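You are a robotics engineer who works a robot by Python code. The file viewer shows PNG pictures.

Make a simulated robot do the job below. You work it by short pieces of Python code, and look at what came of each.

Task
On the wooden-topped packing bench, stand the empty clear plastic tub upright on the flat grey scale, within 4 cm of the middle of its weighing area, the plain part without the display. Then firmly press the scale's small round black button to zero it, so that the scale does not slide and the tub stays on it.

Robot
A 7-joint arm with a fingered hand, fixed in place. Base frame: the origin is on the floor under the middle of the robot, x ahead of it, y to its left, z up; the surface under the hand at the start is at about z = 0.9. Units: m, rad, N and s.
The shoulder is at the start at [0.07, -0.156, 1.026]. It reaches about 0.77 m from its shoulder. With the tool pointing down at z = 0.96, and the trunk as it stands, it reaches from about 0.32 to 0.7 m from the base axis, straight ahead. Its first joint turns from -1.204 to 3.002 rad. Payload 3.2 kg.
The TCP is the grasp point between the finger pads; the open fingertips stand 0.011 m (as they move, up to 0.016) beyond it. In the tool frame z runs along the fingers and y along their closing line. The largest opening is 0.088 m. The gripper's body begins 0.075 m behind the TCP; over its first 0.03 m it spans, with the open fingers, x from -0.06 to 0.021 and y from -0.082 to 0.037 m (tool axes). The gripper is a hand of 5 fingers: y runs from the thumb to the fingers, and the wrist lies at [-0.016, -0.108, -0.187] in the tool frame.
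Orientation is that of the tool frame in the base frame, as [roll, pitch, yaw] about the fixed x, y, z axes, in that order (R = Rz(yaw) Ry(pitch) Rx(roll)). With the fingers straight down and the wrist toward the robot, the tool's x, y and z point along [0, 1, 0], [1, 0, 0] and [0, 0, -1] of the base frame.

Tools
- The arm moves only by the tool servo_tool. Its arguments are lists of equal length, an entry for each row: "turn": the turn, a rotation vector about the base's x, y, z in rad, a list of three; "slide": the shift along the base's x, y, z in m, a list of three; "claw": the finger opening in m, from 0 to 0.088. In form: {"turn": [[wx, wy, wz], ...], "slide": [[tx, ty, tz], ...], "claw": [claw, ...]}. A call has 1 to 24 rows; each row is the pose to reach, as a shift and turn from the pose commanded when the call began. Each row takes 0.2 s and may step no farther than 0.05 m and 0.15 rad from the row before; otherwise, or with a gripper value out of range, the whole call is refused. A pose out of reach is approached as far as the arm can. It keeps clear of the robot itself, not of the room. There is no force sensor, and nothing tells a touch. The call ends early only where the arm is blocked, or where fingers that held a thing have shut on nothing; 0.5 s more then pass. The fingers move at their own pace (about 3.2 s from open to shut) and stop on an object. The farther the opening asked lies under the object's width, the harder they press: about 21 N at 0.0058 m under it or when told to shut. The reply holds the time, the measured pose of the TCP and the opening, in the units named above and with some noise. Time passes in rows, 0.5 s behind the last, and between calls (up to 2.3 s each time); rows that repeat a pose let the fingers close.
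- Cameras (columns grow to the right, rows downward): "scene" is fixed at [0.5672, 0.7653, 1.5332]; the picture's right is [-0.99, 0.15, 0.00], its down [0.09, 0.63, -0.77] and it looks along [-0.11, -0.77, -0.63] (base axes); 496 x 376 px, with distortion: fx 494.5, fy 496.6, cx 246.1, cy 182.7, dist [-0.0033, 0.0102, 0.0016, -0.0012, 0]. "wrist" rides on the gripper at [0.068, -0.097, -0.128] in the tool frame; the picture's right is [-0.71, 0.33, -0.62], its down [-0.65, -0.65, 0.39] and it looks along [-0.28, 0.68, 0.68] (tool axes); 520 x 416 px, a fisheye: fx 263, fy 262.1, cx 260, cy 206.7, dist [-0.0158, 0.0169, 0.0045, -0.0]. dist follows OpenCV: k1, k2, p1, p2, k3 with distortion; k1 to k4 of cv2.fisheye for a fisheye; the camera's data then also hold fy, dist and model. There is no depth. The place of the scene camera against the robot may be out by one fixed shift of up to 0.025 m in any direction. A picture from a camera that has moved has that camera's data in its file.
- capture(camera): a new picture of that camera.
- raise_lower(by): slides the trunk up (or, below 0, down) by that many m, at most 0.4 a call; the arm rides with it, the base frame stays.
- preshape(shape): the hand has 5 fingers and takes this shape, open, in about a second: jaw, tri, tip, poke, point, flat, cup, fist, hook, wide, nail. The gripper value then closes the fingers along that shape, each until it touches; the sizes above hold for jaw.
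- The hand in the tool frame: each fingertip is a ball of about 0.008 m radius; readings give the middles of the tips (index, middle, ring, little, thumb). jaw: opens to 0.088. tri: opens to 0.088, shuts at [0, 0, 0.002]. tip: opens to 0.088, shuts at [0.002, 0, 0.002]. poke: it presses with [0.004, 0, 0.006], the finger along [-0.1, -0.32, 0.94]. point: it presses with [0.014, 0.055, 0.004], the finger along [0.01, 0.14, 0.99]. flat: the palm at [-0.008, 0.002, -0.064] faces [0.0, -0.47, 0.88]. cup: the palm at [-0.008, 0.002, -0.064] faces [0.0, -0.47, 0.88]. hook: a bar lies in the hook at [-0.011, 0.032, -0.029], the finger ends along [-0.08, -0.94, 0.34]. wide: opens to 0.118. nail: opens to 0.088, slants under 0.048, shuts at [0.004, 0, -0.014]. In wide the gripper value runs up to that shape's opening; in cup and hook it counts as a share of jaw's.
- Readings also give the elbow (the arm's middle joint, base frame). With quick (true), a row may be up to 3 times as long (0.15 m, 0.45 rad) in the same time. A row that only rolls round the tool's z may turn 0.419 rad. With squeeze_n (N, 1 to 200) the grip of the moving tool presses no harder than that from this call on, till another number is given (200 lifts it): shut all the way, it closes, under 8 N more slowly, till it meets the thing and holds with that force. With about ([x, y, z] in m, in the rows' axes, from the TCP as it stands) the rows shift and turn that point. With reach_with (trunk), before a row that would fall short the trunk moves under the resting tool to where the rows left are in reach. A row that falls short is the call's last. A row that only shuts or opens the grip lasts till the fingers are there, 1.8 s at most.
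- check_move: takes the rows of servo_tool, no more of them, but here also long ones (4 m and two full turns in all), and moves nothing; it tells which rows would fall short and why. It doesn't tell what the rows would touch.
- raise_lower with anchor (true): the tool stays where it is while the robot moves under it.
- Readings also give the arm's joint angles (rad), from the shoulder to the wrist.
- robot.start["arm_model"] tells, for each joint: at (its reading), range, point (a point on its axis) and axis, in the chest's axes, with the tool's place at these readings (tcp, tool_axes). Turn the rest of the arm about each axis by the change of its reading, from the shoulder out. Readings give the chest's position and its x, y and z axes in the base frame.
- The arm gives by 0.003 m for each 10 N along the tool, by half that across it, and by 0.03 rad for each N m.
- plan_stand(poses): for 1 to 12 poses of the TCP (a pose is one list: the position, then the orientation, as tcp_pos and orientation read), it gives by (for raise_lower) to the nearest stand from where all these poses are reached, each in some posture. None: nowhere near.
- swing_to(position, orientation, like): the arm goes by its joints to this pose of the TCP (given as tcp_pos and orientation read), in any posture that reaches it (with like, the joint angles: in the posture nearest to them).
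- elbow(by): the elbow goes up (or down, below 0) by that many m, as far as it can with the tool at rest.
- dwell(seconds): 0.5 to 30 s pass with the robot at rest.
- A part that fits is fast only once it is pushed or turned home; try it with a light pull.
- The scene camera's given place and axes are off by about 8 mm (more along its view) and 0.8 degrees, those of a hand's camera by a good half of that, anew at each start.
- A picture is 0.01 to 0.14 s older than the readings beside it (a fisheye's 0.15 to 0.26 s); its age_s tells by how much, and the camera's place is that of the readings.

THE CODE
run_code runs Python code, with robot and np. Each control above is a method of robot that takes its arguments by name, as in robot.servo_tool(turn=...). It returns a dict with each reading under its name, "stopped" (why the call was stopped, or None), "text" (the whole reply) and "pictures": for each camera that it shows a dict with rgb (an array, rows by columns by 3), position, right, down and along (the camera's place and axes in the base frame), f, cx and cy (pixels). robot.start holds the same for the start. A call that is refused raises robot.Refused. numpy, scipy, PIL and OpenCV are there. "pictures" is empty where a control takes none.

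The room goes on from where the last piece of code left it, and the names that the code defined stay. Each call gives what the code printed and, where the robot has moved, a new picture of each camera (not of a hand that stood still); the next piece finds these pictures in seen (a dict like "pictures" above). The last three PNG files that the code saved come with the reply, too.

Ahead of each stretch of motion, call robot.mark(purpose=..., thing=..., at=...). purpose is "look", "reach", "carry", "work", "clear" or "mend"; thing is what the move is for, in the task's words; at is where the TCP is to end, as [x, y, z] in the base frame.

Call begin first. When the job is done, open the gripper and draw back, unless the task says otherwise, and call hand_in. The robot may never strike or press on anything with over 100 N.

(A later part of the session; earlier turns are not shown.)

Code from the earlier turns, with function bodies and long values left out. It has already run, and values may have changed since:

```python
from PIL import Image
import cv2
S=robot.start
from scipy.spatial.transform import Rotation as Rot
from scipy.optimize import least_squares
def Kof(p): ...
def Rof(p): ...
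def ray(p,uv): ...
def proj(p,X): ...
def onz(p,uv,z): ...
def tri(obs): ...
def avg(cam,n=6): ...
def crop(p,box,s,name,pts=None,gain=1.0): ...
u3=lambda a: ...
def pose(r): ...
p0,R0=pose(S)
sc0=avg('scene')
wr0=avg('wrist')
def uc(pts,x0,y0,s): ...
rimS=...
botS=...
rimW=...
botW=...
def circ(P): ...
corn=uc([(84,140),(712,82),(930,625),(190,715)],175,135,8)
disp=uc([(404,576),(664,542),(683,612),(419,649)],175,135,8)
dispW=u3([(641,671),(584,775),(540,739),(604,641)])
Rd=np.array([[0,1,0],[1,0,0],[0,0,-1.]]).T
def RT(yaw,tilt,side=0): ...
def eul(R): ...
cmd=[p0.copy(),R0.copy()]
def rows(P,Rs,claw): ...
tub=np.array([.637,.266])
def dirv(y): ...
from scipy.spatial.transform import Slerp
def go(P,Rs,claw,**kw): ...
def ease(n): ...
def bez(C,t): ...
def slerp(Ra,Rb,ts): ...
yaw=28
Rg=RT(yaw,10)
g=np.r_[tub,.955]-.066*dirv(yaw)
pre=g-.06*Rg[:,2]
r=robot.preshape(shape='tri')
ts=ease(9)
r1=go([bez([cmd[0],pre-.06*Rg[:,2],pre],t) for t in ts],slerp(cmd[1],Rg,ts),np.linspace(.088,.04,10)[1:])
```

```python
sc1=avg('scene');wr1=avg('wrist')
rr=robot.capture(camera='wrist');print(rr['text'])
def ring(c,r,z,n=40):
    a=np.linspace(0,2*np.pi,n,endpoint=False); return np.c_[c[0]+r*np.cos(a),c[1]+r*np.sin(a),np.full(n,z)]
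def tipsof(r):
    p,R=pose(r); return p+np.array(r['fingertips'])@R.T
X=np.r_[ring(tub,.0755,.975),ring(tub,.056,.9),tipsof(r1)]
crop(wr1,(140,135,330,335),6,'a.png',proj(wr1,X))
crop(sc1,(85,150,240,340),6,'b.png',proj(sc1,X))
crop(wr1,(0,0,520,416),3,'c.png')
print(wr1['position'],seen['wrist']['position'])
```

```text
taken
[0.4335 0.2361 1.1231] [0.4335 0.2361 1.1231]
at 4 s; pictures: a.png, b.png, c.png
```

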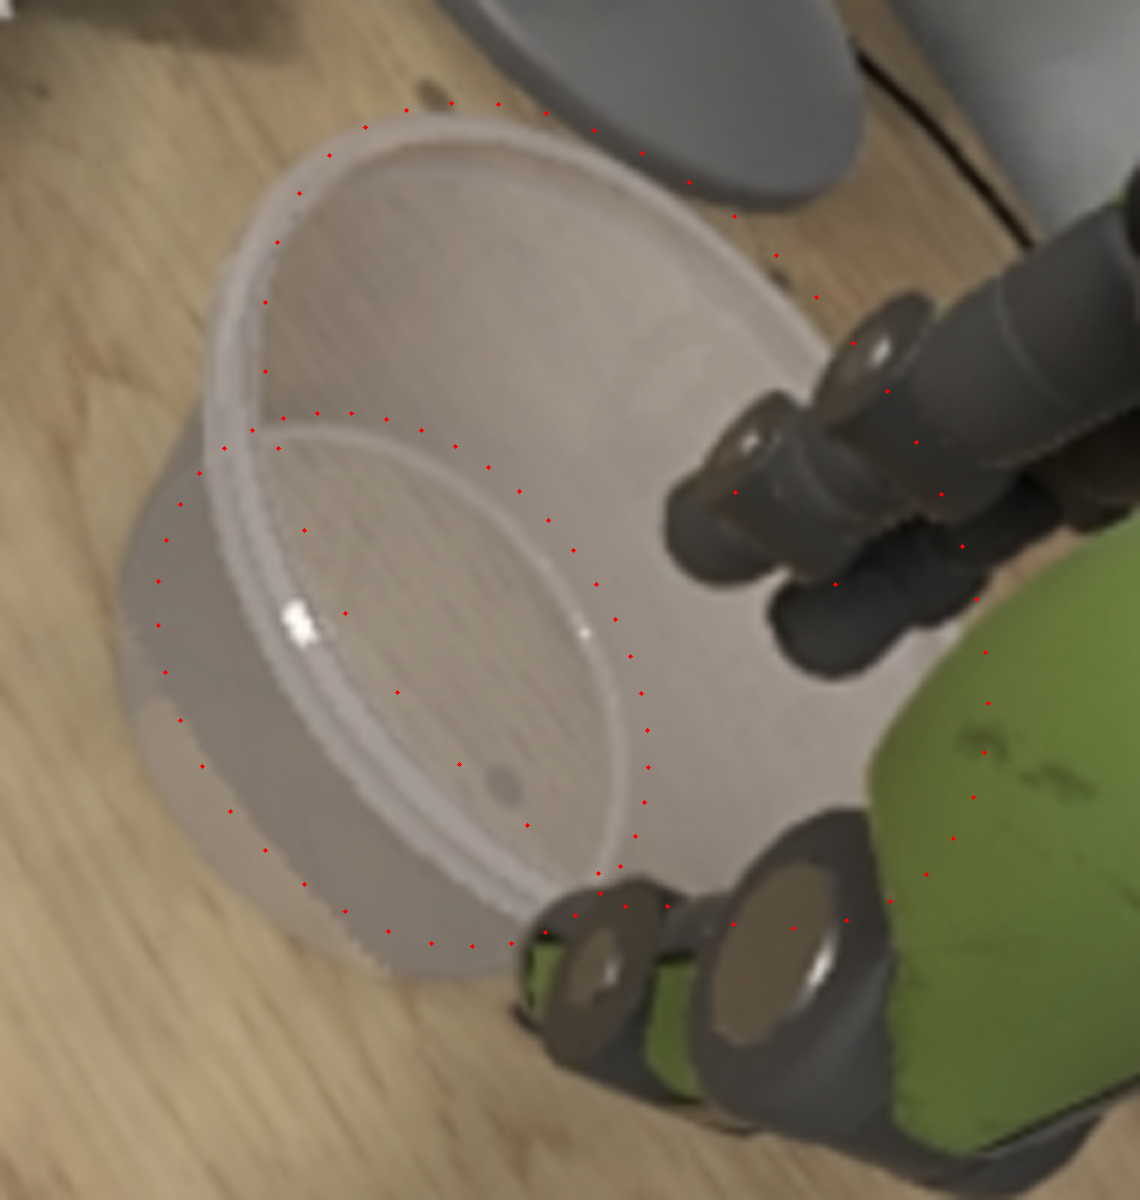

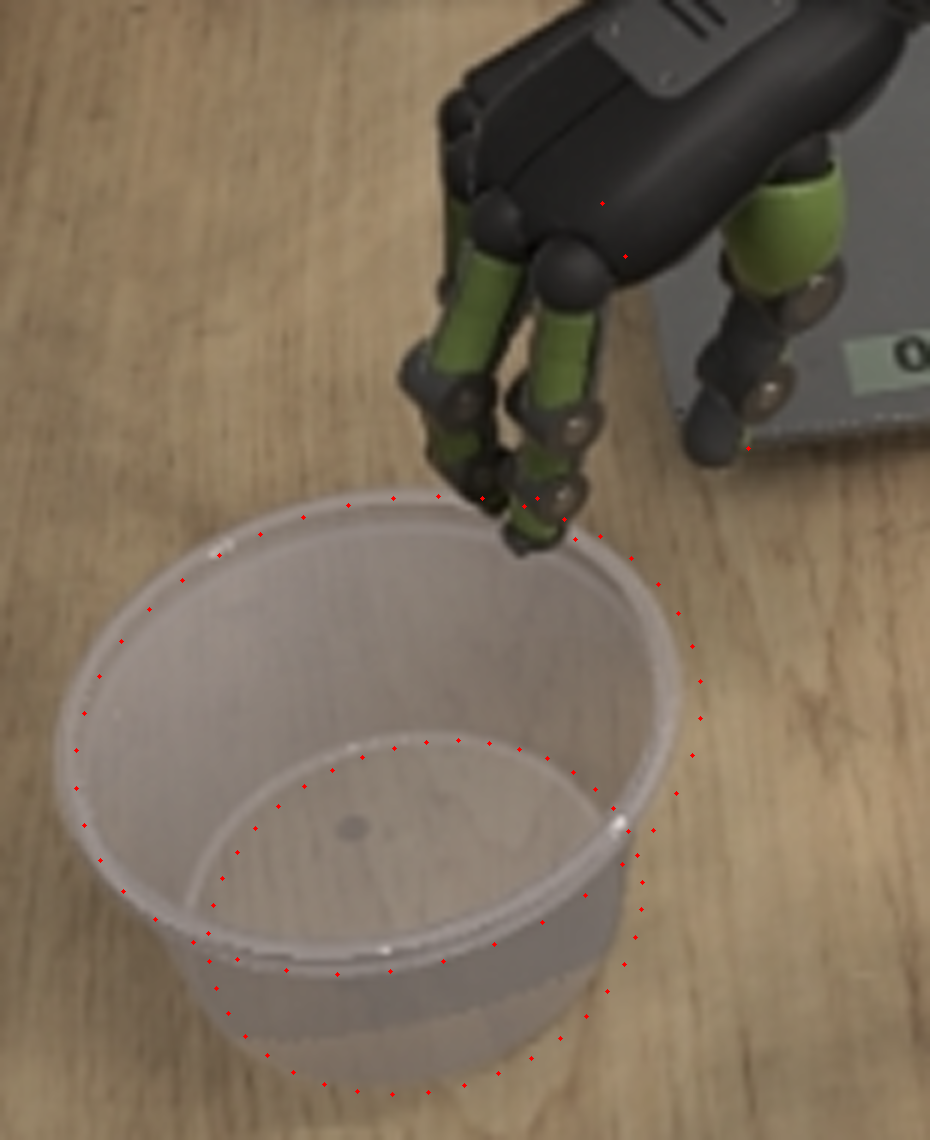

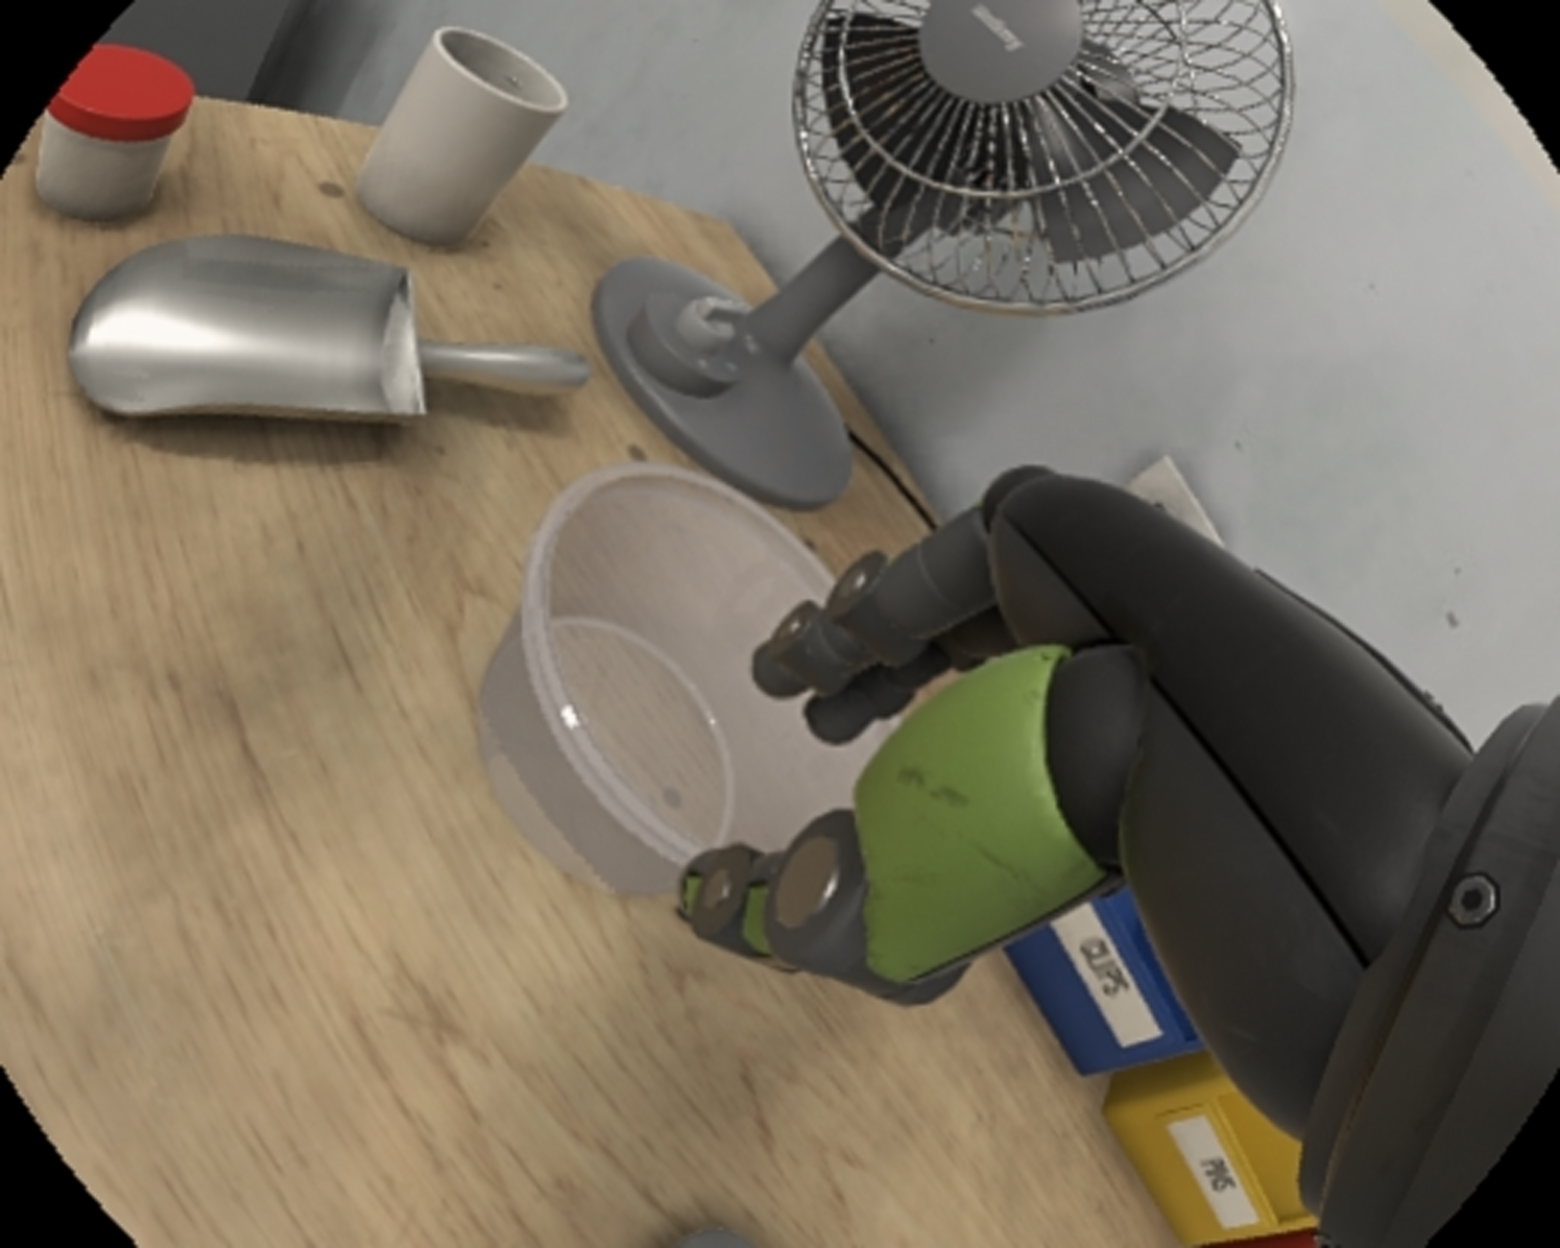

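```python
def corr(p,d):
    q=dict(p);R=Rof(p); q['position']=p['position']+R@d[:3]; R2=R@Rot.from_rotvec(d[3:]).as_matrix()
    q['right'],q['down'],q['along']=R2.T; return q
def rect(p,z,x0=.38,x1=.85,y0=-.3,y1=.55,res=.001):
    xs=np.arange(x0,x1,res);ys=np.arange(y0,y1,res)
    Xg,Yg=np.meshgrid(xs,ys,indexing='ij')
    uv=proj(p,np.c_[Xg.ravel(),Yg.ravel(),np.full(Xg.size,z)]).astype(np.float32).reshape(*Xg.shape,2)
    return cv2.remap(p['rgb'],uv[...,0],uv[...,1],cv2.INTER_CUBIC)
T0=tipsof(S);T1=tipsof(r1)
known=[(sc0,T0[4],uc([(700,657)],240,40,8)[0],1),(sc0,T0[0],uc([(225,697)],240,40,8)[0],1.5),
 (sc1,T1[4],uc([(714,437)],85,150,6)[0],.7),(sc1,T1[0],uc([(537,523)],85,150,6)[0],1),
 (wr0,T0[0],uc([(473,248)],180,150,5)[0],.7),(wr0,T0[1],uc([(543,327)],180,150,5)[0],.7),(wr0,T0[2],uc([(634,392)],180,150,5)[0],1),(wr0,T0[4],uc([(212,925)],180,150,5)[0],2),
 (wr1,T1[0],uc([(724,526)],140,135,6)[0],.7),(wr1,T1[1],uc([(830,620)],140,135,6)[0],.7),(wr1,T1[4],uc([(596,963)],140,135,6)[0],2)]
# (name, plane, observations)
feats=[('button','b',[(sc0,uc([(778,561)],175,135,8)[0]),(wr0,u3((534,806)))]),
 ('k1','t',[(sc0,uc([(798,740)],175,135,8)[0]),(wr0,u3((450,755)))]),
 ('k2','t',[(sc0,u3((888,1021))),(wr0,u3((110,385)))]),
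 ('k3','t',[(sc0,u3((723,372))),(wr0,u3((971,1078)))]),
 ('k4','t',[(sc0,uc([(471,545)],85,220,8)[0]),(wr1,uc([(504,785)],140,135,6)[0])]),
 ('k5','t',[(sc0,u3((7,1054))),(wr0,uc([(672,182)],130,40,9)[0]),(wr1,uc([(777,281)],140,135,6)[0])]),
 ('bin','t',[(sc0,u3((186,722))),(wr0,u3((781,378)))]),
 ('bc','t',[(sc0,u3((686,113))),(wr0,u3((1243,1236)))])]
feats=[f for f in feats if f[0] not in('k5','bc')]
for i,(a,b) in enumerate(zip(disp,dispW)): feats.append(('d%d'%i,'s',[(sc0,a),(wr0,b)]))
rimW1=uc([(830,350),(740,245),(640,172),(540,128),(450,115),(360,130),(280,183)],140,135,6)
lipW1=uc([(205,400),(213,530),(258,650),(330,765),(430,860),(510,918)],140,135,6)
botW1=uc([(120,680),(160,790),(240,885),(340,955),(440,982),(625,770),(585,632),(500,510),(400,445),(310,430)],140,135,6)
circs=[(sc0,rimS[:10],'rim'),(sc0,rimS[11:],'lip'),(wr0,rimW[1:10],'rim'),(wr0,rimW[11:],'lip'),(wr1,rimW1,'rim'),(wr1,lipW1,'lip'),(sc0,botS,'bot'),(wr0,botW,'bot'),(wr1,botW1,'bot')]
def C(p,x=None):
    x=XB if x is None else x
    return corr(p,x[6:12] if p['model']=='fisheye' else x[:6])
def resid(x):
    out=[x[:3]/.015,x[3:6]/.014,x[6:9]/.005,x[9:12]/.008]
    zt,zs,zb,cx,cy,rr_,zr,zl,rb=x[12:21]
    for p,X,uv,s in known: out.append((proj(C(p,x),X)[0]-uv)/s)
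    for i,(n,pl,obs) in enumerate(feats):
        X=np.r_[x[21+2*i:23+2*i],{'t':zt,'s':zs,'b':zb}[pl]]
        for p,uv in obs: out.append((proj(C(p,x),X)[0]-uv)/.6)
    for p,uv,k in circs:
        z,r={'rim':(zr,rr_),'lip':(zl,rr_),'bot':(zt+.001,rb)}[k]
        P=onz(C(p,x),uv,z); out.append((np.hypot(P[:,0]-cx,P[:,1]-cy)-r)/.0015)
    out.append([(zb-zs-.002)/.002])
    return np.concatenate(out)
def BA():
    global XB
    x=np.r_[np.zeros(12),.9,.914,.916,.637,.266,.075,.976,.972,.056,np.concatenate([onz(f[2][0][0],f[2][0][1],.905)[0,:2] for f in feats])]
    r=least_squares(resid,x,loss='soft_l1',x_scale=.01);XB=r.x
    sd=np.sqrt(np.diag(np.linalg.inv(r.jac.T@r.jac)))
    print('rms',np.sqrt(np.mean(r.fun**2)),'max',abs(r.fun).max());print(XB[:6],XB[6:12]);print('zt zs zb cx cy rr zr zl rb',XB[12:21],sd[12:21]);print('button',XB[21:23],sd[21:23])
    return r
rb_=BA()
print(onz(C(sc0),corn,XB[13]))
Image.fromarray(np.concatenate([rect(C(p),XB[12]) for p in (sc0,wr0,wr1)],0)).save('a.png')
```

```text
rms 0.5422231228952824 max 1.60600031430246
[ 0.0043  0.0111  0.0147  0.0109  0.0024 -0.0113] [ 0.0028 -0.0029  0.008   0.0016 -0.0057 -0.0051]
zt zs zb cx cy rr zr zl rb [0.9016 0.9201 0.9212 0.6312 0.267  0.0723 0.977  0.9687 0.0547] [0.0012 0.0013 0.0018 0.0011 0.0007 0.0007 0.0011 0.0012 0.0004]
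button [0.414  0.0959] [0.0011 0.0011]
[[ 0.564  -0.0919  0.9201]
 [ 0.3971 -0.0978  0.9201]
 [ 0.3845  0.1203  0.9201]
 [ 0.5507  0.1281  0.9201]]
at 4 s; pictures: a.png
```

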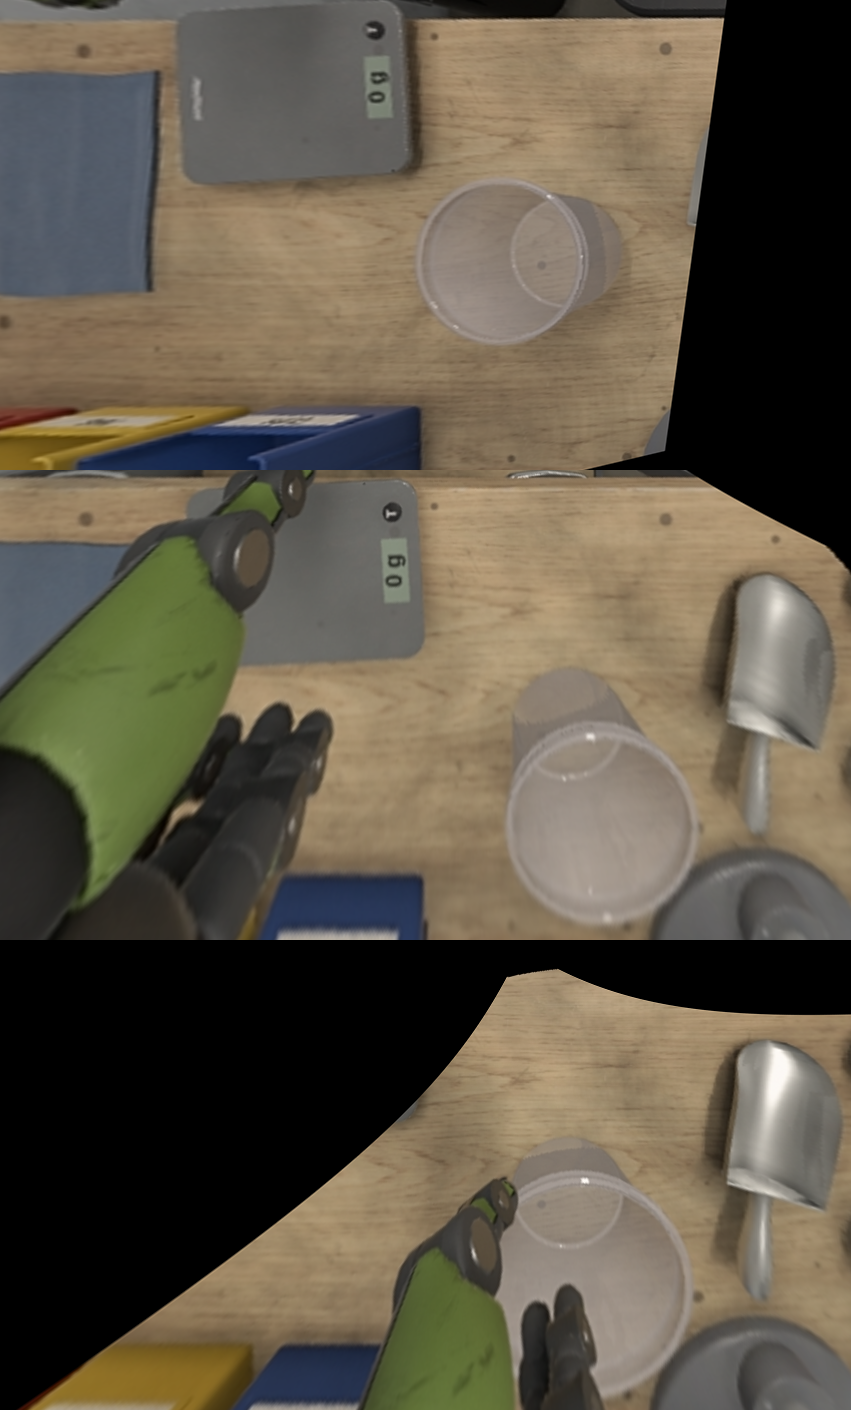

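```python
tub=XB[15:17].copy()
g=np.r_[tub,.955]-.0635*dirv(yaw)
robot.mark(purpose='reach',thing='clear plastic tub',at=g.tolist())
gc=g-np.array([0,.001,0])
ts=ease(5)
P=[bez([cmd[0],gc],t) for t in ts]+[gc]
r2=go(P,[Rg]*6,[.04,.04,.04,.036,.03,0.0],squeeze_n=14)
```

```text
t: 7.3
tcp_pos: [0.5749, 0.2381, 0.9587]
orientation: [2.957, -0.002, 2.062]
opening: 0.0003
shape: tri
fingertips: [[0.0091, 0.0098, 0.0009], [-0.0066, 0.009, 0.0036], [-0.0284, -0.0049, -0.0512], [-0.0412, -0.0076, -0.0553], [0.0001, -0.0059, 0.0022]]
joint angles: [2.025, -0.136, 1.262, 1.016, 1.588, 0.857, -2.34]
elbow: [0.29, -0.0945, 1.1257]
joints allow a turn about the tool's z of: [0.349, -0.349]
trunk travel left (down, up): [-0.651, 0.189]
chest position: [0.0008, -0.0013, 1.0258]
chest axes: [[1.0, 0.0, -0.0005], [0.0, 1.0, 0.0004], [0.0005, -0.0004, 1.0]]
at 7 s; pictures: scene, wrist
```

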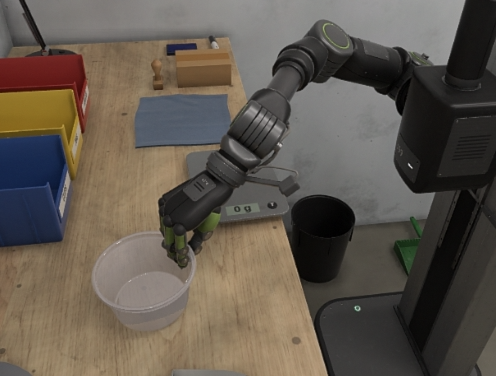

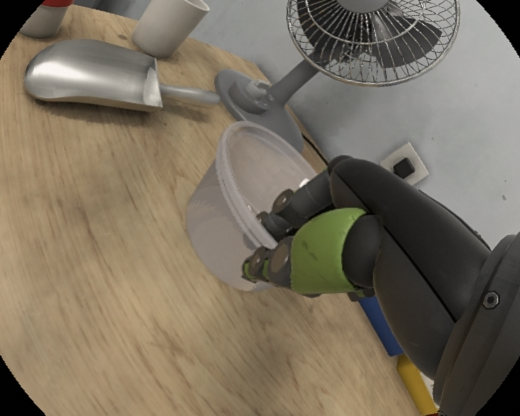

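```python
sc2=avg('scene');wr2=avg('wrist')
X=np.r_[ring(tub,XB[17],XB[18]),ring(tub,XB[20],XB[12]),tipsof(r2)]
crop(wr2,(165,105,355,305),6,'a.png',proj(C(wr2),X))
crop(sc2,(80,170,240,340),7,'b.png',proj(C(sc2),X))
```

```text
at 7 s; pictures: a.png, b.png
```

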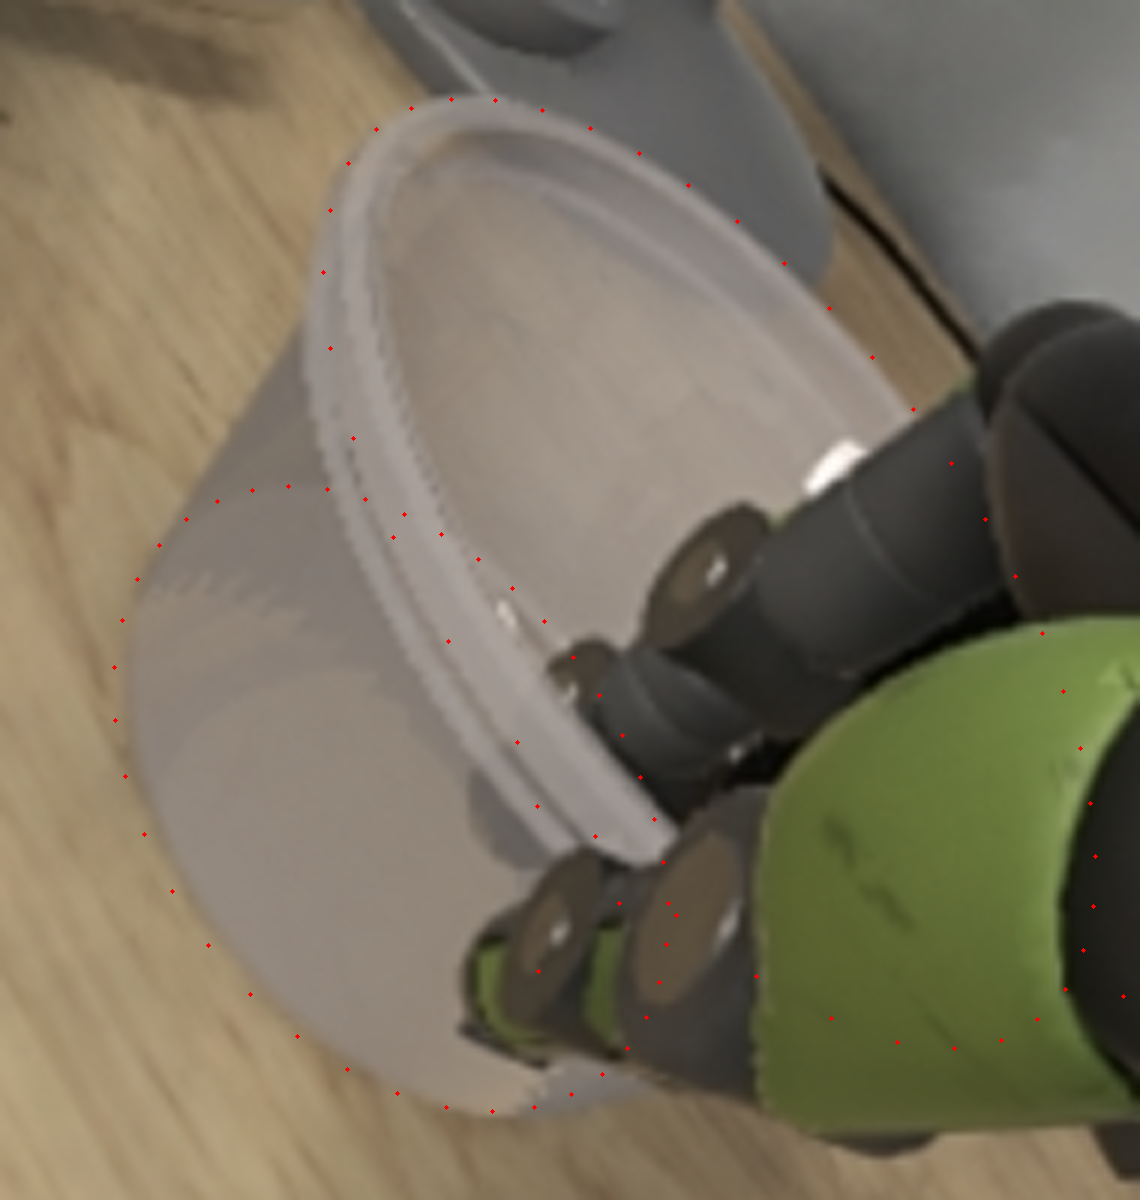

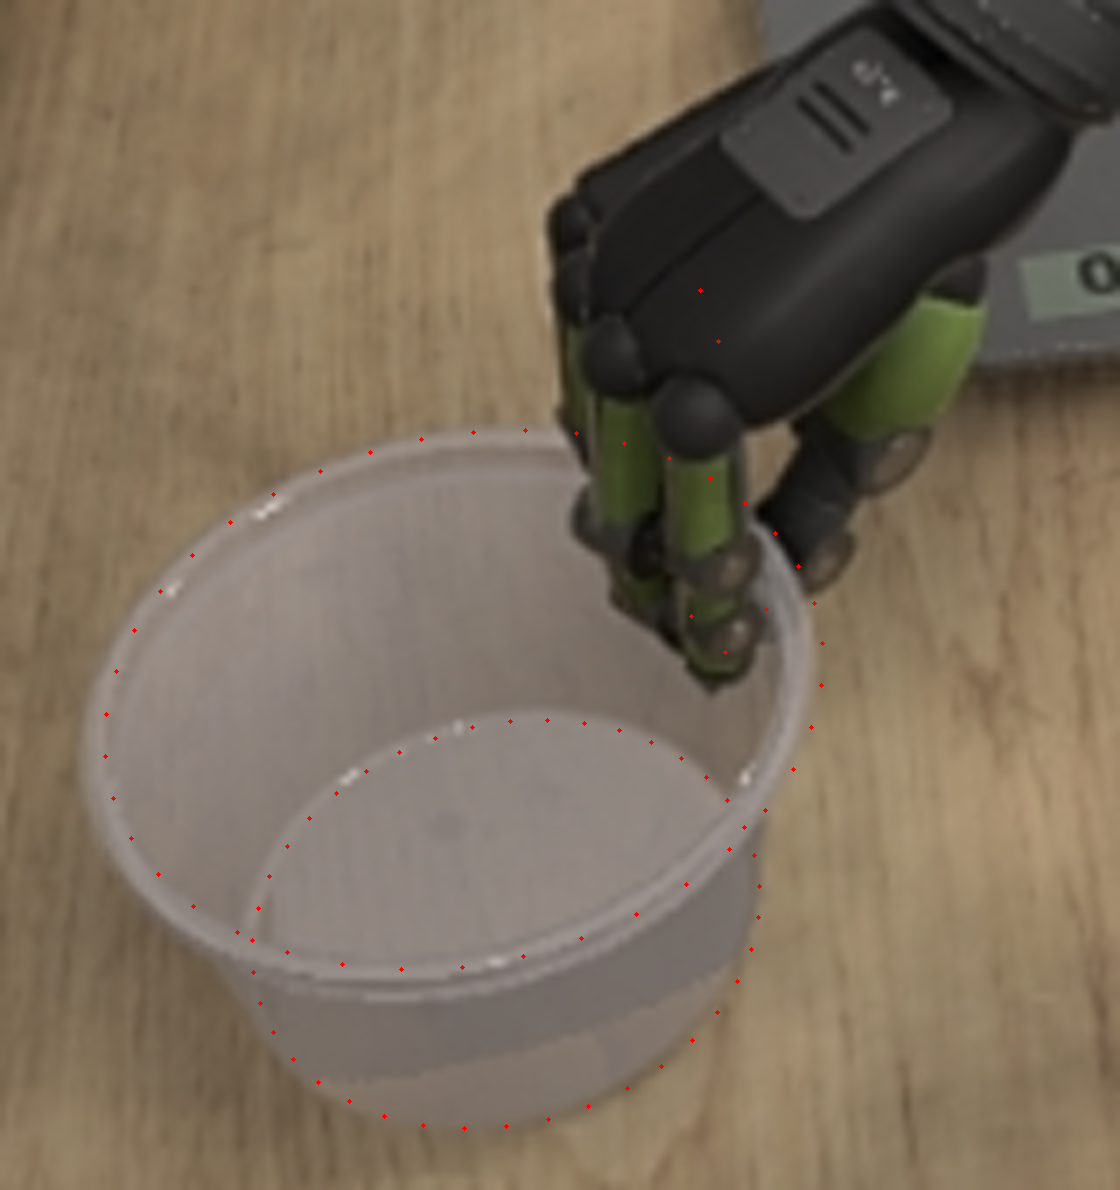

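```python
goal=np.array([.478,-.014])
yawp=-10
robot.mark(purpose='carry',thing='clear plastic tub',at=(np.r_[goal,.977]-.065*dirv(yawp)).tolist())
a=cmd[0].copy(); b=a+[-.015,-.025,.065]
ts=ease(5)
r3=go([bez([a,a+[0,0,.05],b],t) for t in ts],slerp(cmd[1],RT(25,12),ts),0.0)
sc3=avg('scene');wr3=avg('wrist')
crop(wr3,(165,105,355,315),6,'a.png')
crop(sc3,(80,130,250,320),6,'b.png')
```

```text
t: 8.7
tcp_pos: [0.5609, 0.214, 1.0187]
orientation: [2.931, -0.002, 2.006]
opening: 0.0003
shape: tri
fingertips: [[0.0072, 0.0081, 0.0011], [-0.0072, 0.0086, 0.0041], [-0.0282, -0.0048, -0.0552], [-0.0421, -0.0073, -0.0601], [0.0001, -0.0059, 0.0022]]
joint angles: [2.162, -0.023, 1.309, 1.155, 1.606, 0.949, -2.276]
elbow: [0.2795, -0.1219, 1.1593]
joints allow a turn about the tool's z of: [0.524, -0.349]
trunk travel left (down, up): [-0.651, 0.189]
chest position: [0.0012, -0.0014, 1.0257]
chest axes: [[1.0, 0.0, -0.0009], [0.0, 1.0, 0.0004], [0.0009, -0.0004, 1.0]]
at 9 s; pictures: scene, wrist, a.png, b.png
```

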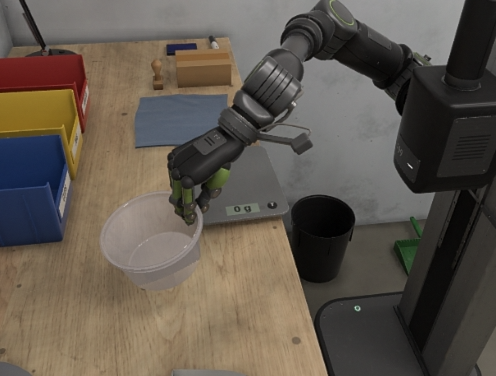

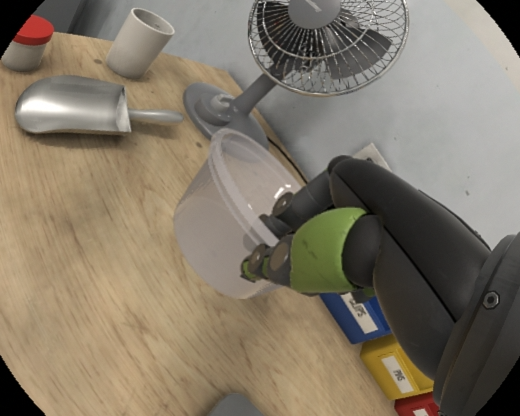

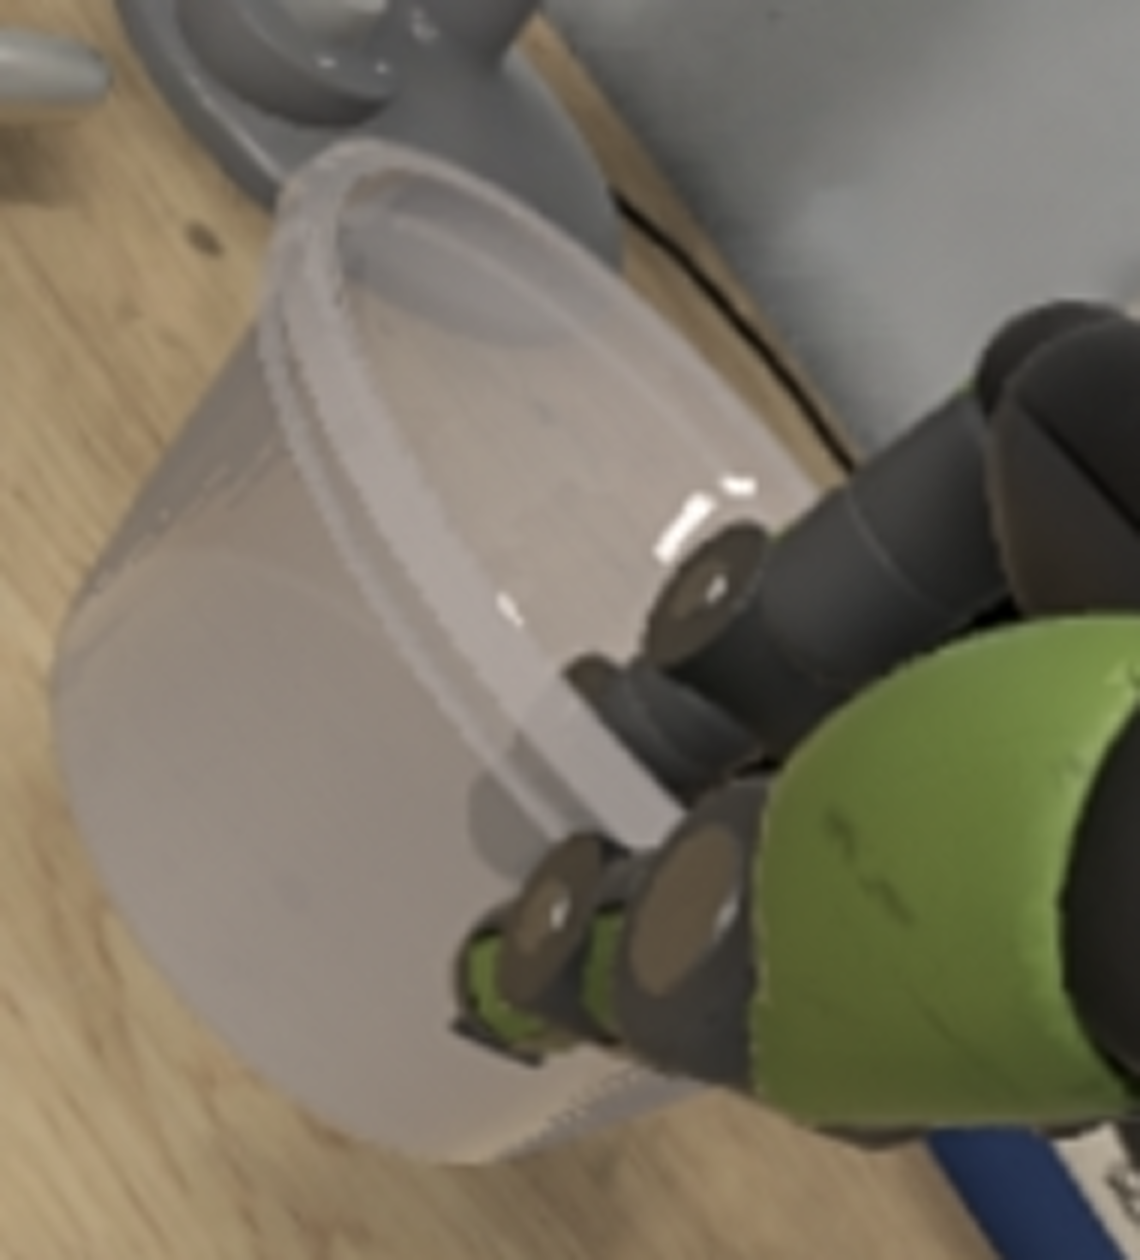

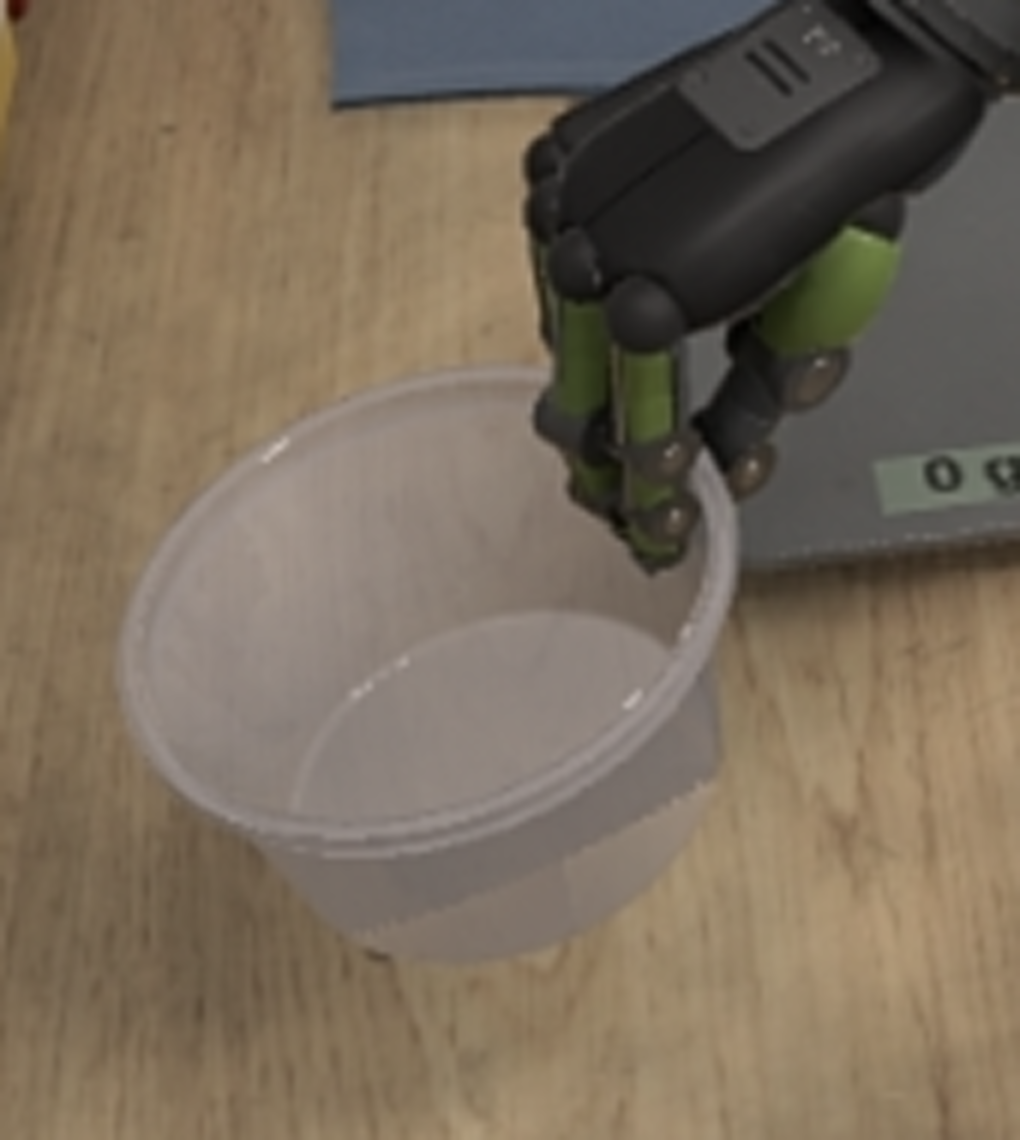

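```python
H=XB[18]-XB[12];HL=XB[19]-XB[12];RR=XB[17];RB=XB[20]
def tubring(x,k,n=720):
    z,r={'rim':(H,RR),'lip':(HL,RR),'bot':(.001,RB)}[k]
    return ring((0,0),r,z,n)@Rot.from_rotvec([x[3],x[4],0]).as_matrix().T+x[:3]
def fittub(obs,x0):
    def f(x):
        o=[]
        for p,uv,k in obs:
            q=proj(C(p),tubring(x,k))
            for u in uv:
                i=np.argmin(((q-u)**2).sum(1)); t=q[(i+1)%len(q)]-q[i-1]; t/=np.linalg.norm(t); d=u-q[i]
                o.append((t[0]*d[1]-t[1]*d[0])/(1.5 if p['model']=='fisheye' else .7))
        return o
    r=least_squares(f,x0,x_scale=[.01]*3+[.1]*2,loss='soft_l1',diff_step=None);print('rms',np.std(r.fun));return r.x
obs3=[(sc3,uc([(545,368),(460,366),(370,388),(270,442),(180,530),(130,615),(118,680),(738,540),(725,480)],80,130,6),'rim'),
(sc3,uc([(180,795),(260,840),(360,857),(480,835),(590,775),(680,690)],80,130,6),'lip'),
(sc3,uc([(297,790),(320,735),(357,695),(405,660),(480,622),(560,613),(640,632),(690,830),(640,892),(550,945),(450,966),(380,950)],80,130,6),'bot'),
(wr3,uc([(815,490),(720,380),(610,270),(500,187),(420,148),(360,138),(310,162)],165,105,6),'rim'),
(wr3,uc([(260,350),(290,460),(345,570),(420,690),(490,785),(540,840)],165,105,6),'lip'),
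(wr3,uc([(52,690),(75,820),(140,940),(230,1050),(340,1130),(450,1165)],165,105,6),'bot')]
x3=fittub(obs3,[.61,.24,.95,0,0]);print(x3,np.degrees(x3[3:]))
p3,R3=pose(r3)
ax=Rot.from_rotvec([x3[3],x3[4],0]).apply([0,0,1])
axT=R3.T@ax; cT=R3.T@(x3[:3]-p3); print(axT,cT,np.degrees(np.arcsin(axT[:2])))
X=np.concatenate([tubring(x3,k,40) for k in('rim','bot')])
crop(wr3,(165,105,355,315),5,'a.png',proj(C(wr3),X))
crop(sc3,(80,130,250,320),5,'b.png',proj(C(sc3),X))
```

```text
rms 0.8432469544376081
[ 0.6082  0.2366  0.9544 -0.05    0.1505] [-2.8647  8.6217]
[-0.0161  0.3598 -0.9329] [0.0005 0.0379 0.0738] [-0.9197 21.0897]
at 9 s; pictures: a.png, b.png
```

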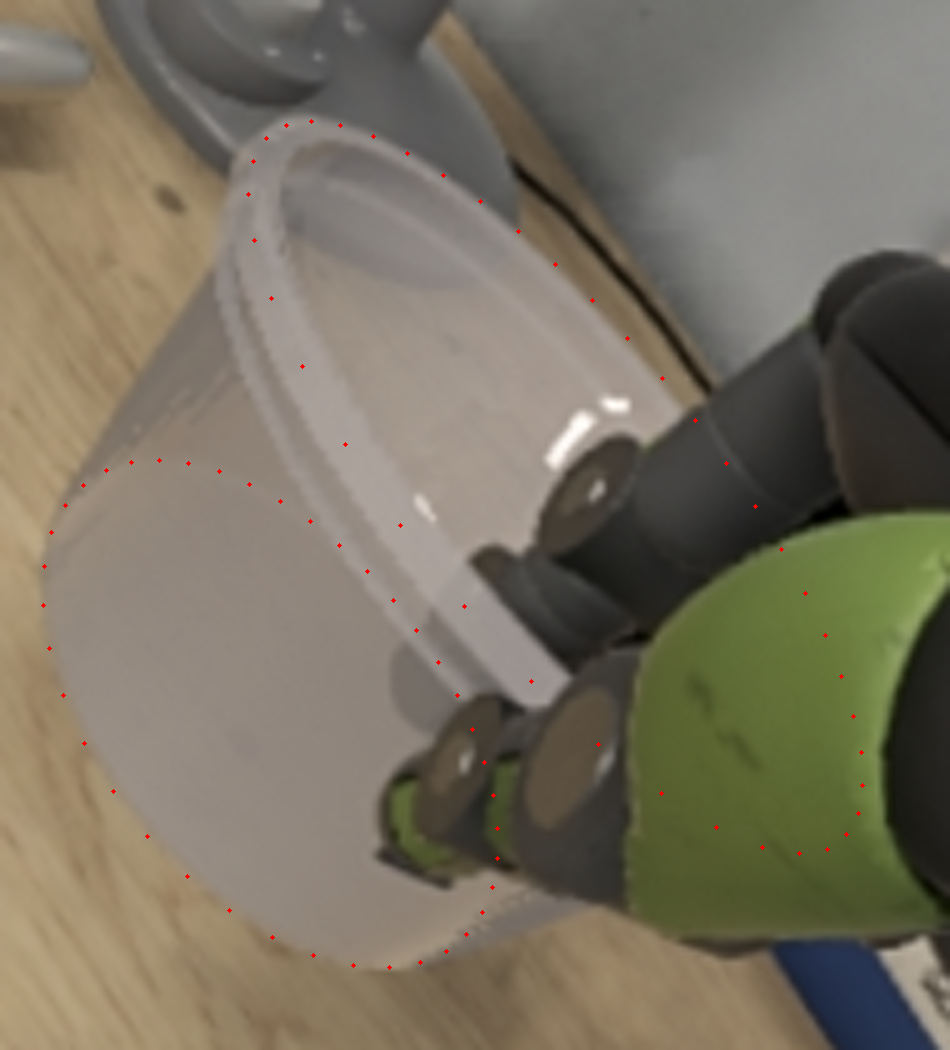

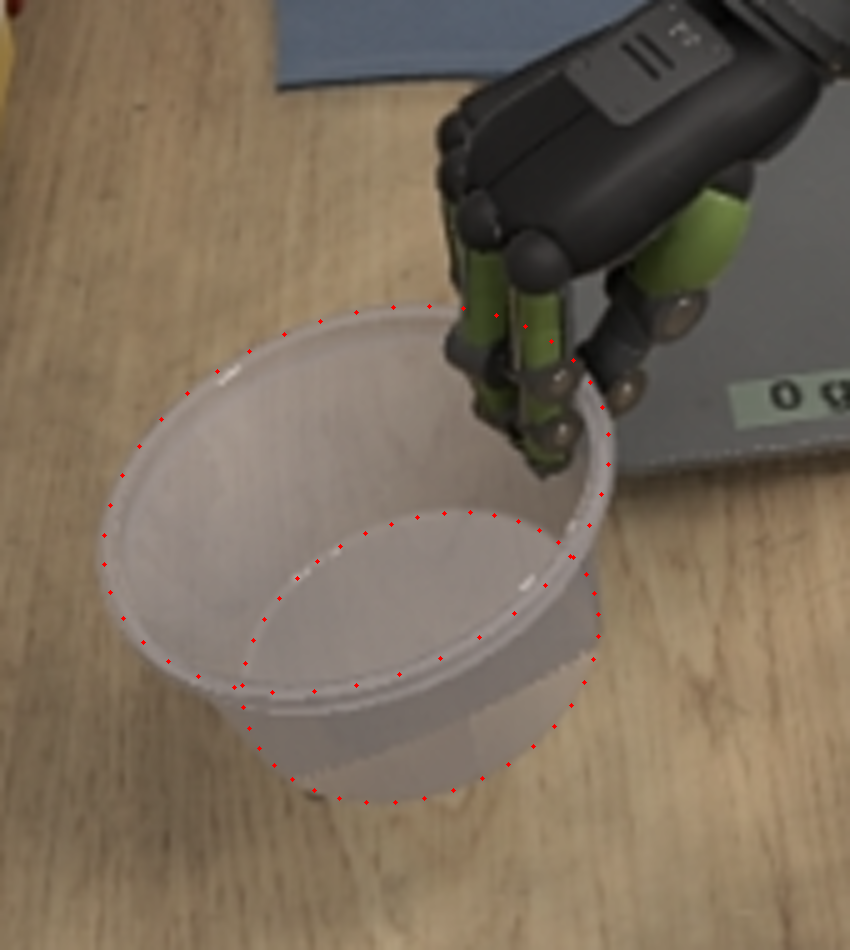

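```python
cs=onz(C(sc0),corn,XB[13]); ctr=cs.mean(0); ey=(cs[2]+cs[3]-cs[0]-cs[1]);ey/=np.linalg.norm(ey)
dd=onz(C(sc0),disp,XB[13]); print(ctr,ey,(dd-ctr)@ey,(cs-ctr)@ey)
mid=ctr-.024*ey; print('mid',mid)
def level(yw):
    R=RT(yw,21); a=R@axT; v=np.cross(a,[0,0,1]); return Rot.from_rotvec(v).as_matrix()@R
goal=(ctr-.027*ey)[:2]+[.002,0]; print(goal)
for yw in [15,5,-5,-15]:
    Rp=level(yw); pl=np.r_[goal,XB[13]]-Rp@cT
    P=[pl+[0,0,.02],pl,pl-.05*Rp[:,2],[.40,.10,1.03],[.414,.096,.97],[.414,.096,.92]]
    Rs=[Rp,Rp,Rp]+[RT(-35,15)]*3
    print(yw,pl,robot.check_move(**rows(P,Rs,0))['text'].split('fingertips')[0])
```

```text
[0.4741 0.0147 0.9201] [-0.0591  0.9983  0.    ] [0.0724 0.072  0.0962 0.0971] [-0.1117 -0.1077  0.1108  0.1086]
mid [ 0.4755 -0.0093  0.9201]
[ 0.4777 -0.0123]
15 [ 0.4178 -0.0279  0.9753] would fall short: row 1, 2, 3 (row 1: joint 4 at its end (1 is at the shoulder); short by 0.008 m and 0.0 rad; another posture of the arm reaches the last pose; with reach_with the robot looks for a place from which the rows are in reach)

5 [ 0.416  -0.0172  0.9753] would fall short: row 2 (row 2: joint 4 at its end (1 is at the shoulder); short by 0.011 m and 0.0 rad; another posture of the arm reaches the last pose; with reach_with the robot looks for a place from which the rows are in reach)

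-5 [ 0.416  -0.0064  0.9753] every row is in reach

-15 [0.418  0.0042 0.9753] every row is in reach
at 9 s; pictures: scene, wrist
```

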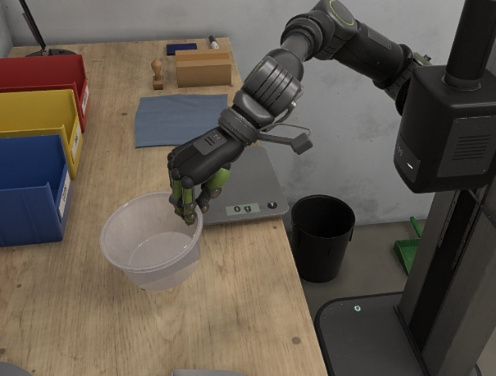

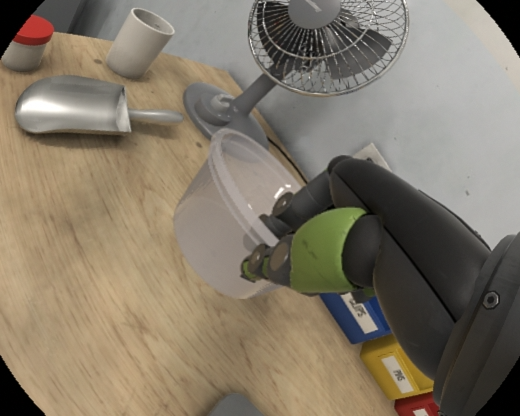

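```python
Rp=level(-20); pl=np.r_[goal,XB[13]]-Rp@cT
a=cmd[0].copy(); b=pl+[0,0,.016]
ts=ease(12)
P=[bez([a,a+[-.04,-.07,.012],b+[0.01,0.015,.04],b],t) for t in ts]; Rs=slerp(cmd[1],Rp,ts)
chk=robot.check_move(**rows(P+[pl],Rs+[Rp],0))['text'];print(chk)
if chk.startswith('every row'):
    robot.mark(purpose='carry',thing='clear plastic tub',at=pl.tolist())
    r4=go(P,Rs,0.0); print(b,eul(Rp))
    sc4=avg('scene');wr4=avg('wrist')
    p4,R4=pose(r4); a4=R4@axT; x4=np.r_[p4+R4@cT,-a4[1],a4[0]]
    X=np.concatenate([tubring(x4,k,40) for k in('rim','bot')]+[cs,dd,[np.r_[XB[21:23],XB[14]]]])
    crop(wr4,(0,0,520,416),3,'a.png',proj(C(wr4),X))
    crop(sc4,(165,80,335,240),7,'b.png',proj(C(sc4),X))
```

```text
every row is in reach
fingertips at the last pose, as now bent (base frame): [[0.43, 0.015, 0.977], [0.425, 0.001, 0.974], [0.386, -0.006, 1.025], [0.378, -0.018, 1.029], [0.414, 0.012, 0.971]]
t: 11.6
tcp_pos: [0.4186, 0.0084, 0.9939]
orientation: [2.768, 0.012, 1.224]
opening: 0.0003
shape: tri
fingertips: [[0.0098, 0.0086, 0.0008], [-0.0079, 0.0084, 0.0044], [-0.028, -0.0028, -0.0565], [-0.0407, -0.0051, -0.0597], [0.001, -0.0069, 0.0008]]
joint angles: [2.642, 0.389, 1.161, 2.227, 1.478, 1.515, -1.129]
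elbow: [0.1952, -0.2257, 1.2303]
joints allow a turn about the tool's z of: [4.712, -1.396]
trunk travel left (down, up): [-0.651, 0.189]
chest position: [0.0008, -0.0001, 1.027]
chest axes: [[1.0, 0.0, -0.0003], [0.0, 1.0, 0.0006], [0.0003, -0.0006, 1.0]]
[0.4196 0.0093 0.9913] [2.7734581212975034, 0.01605173006096794, 1.2217175112177454]
at 12 s; pictures: scene, wrist, a.png, b.png
```

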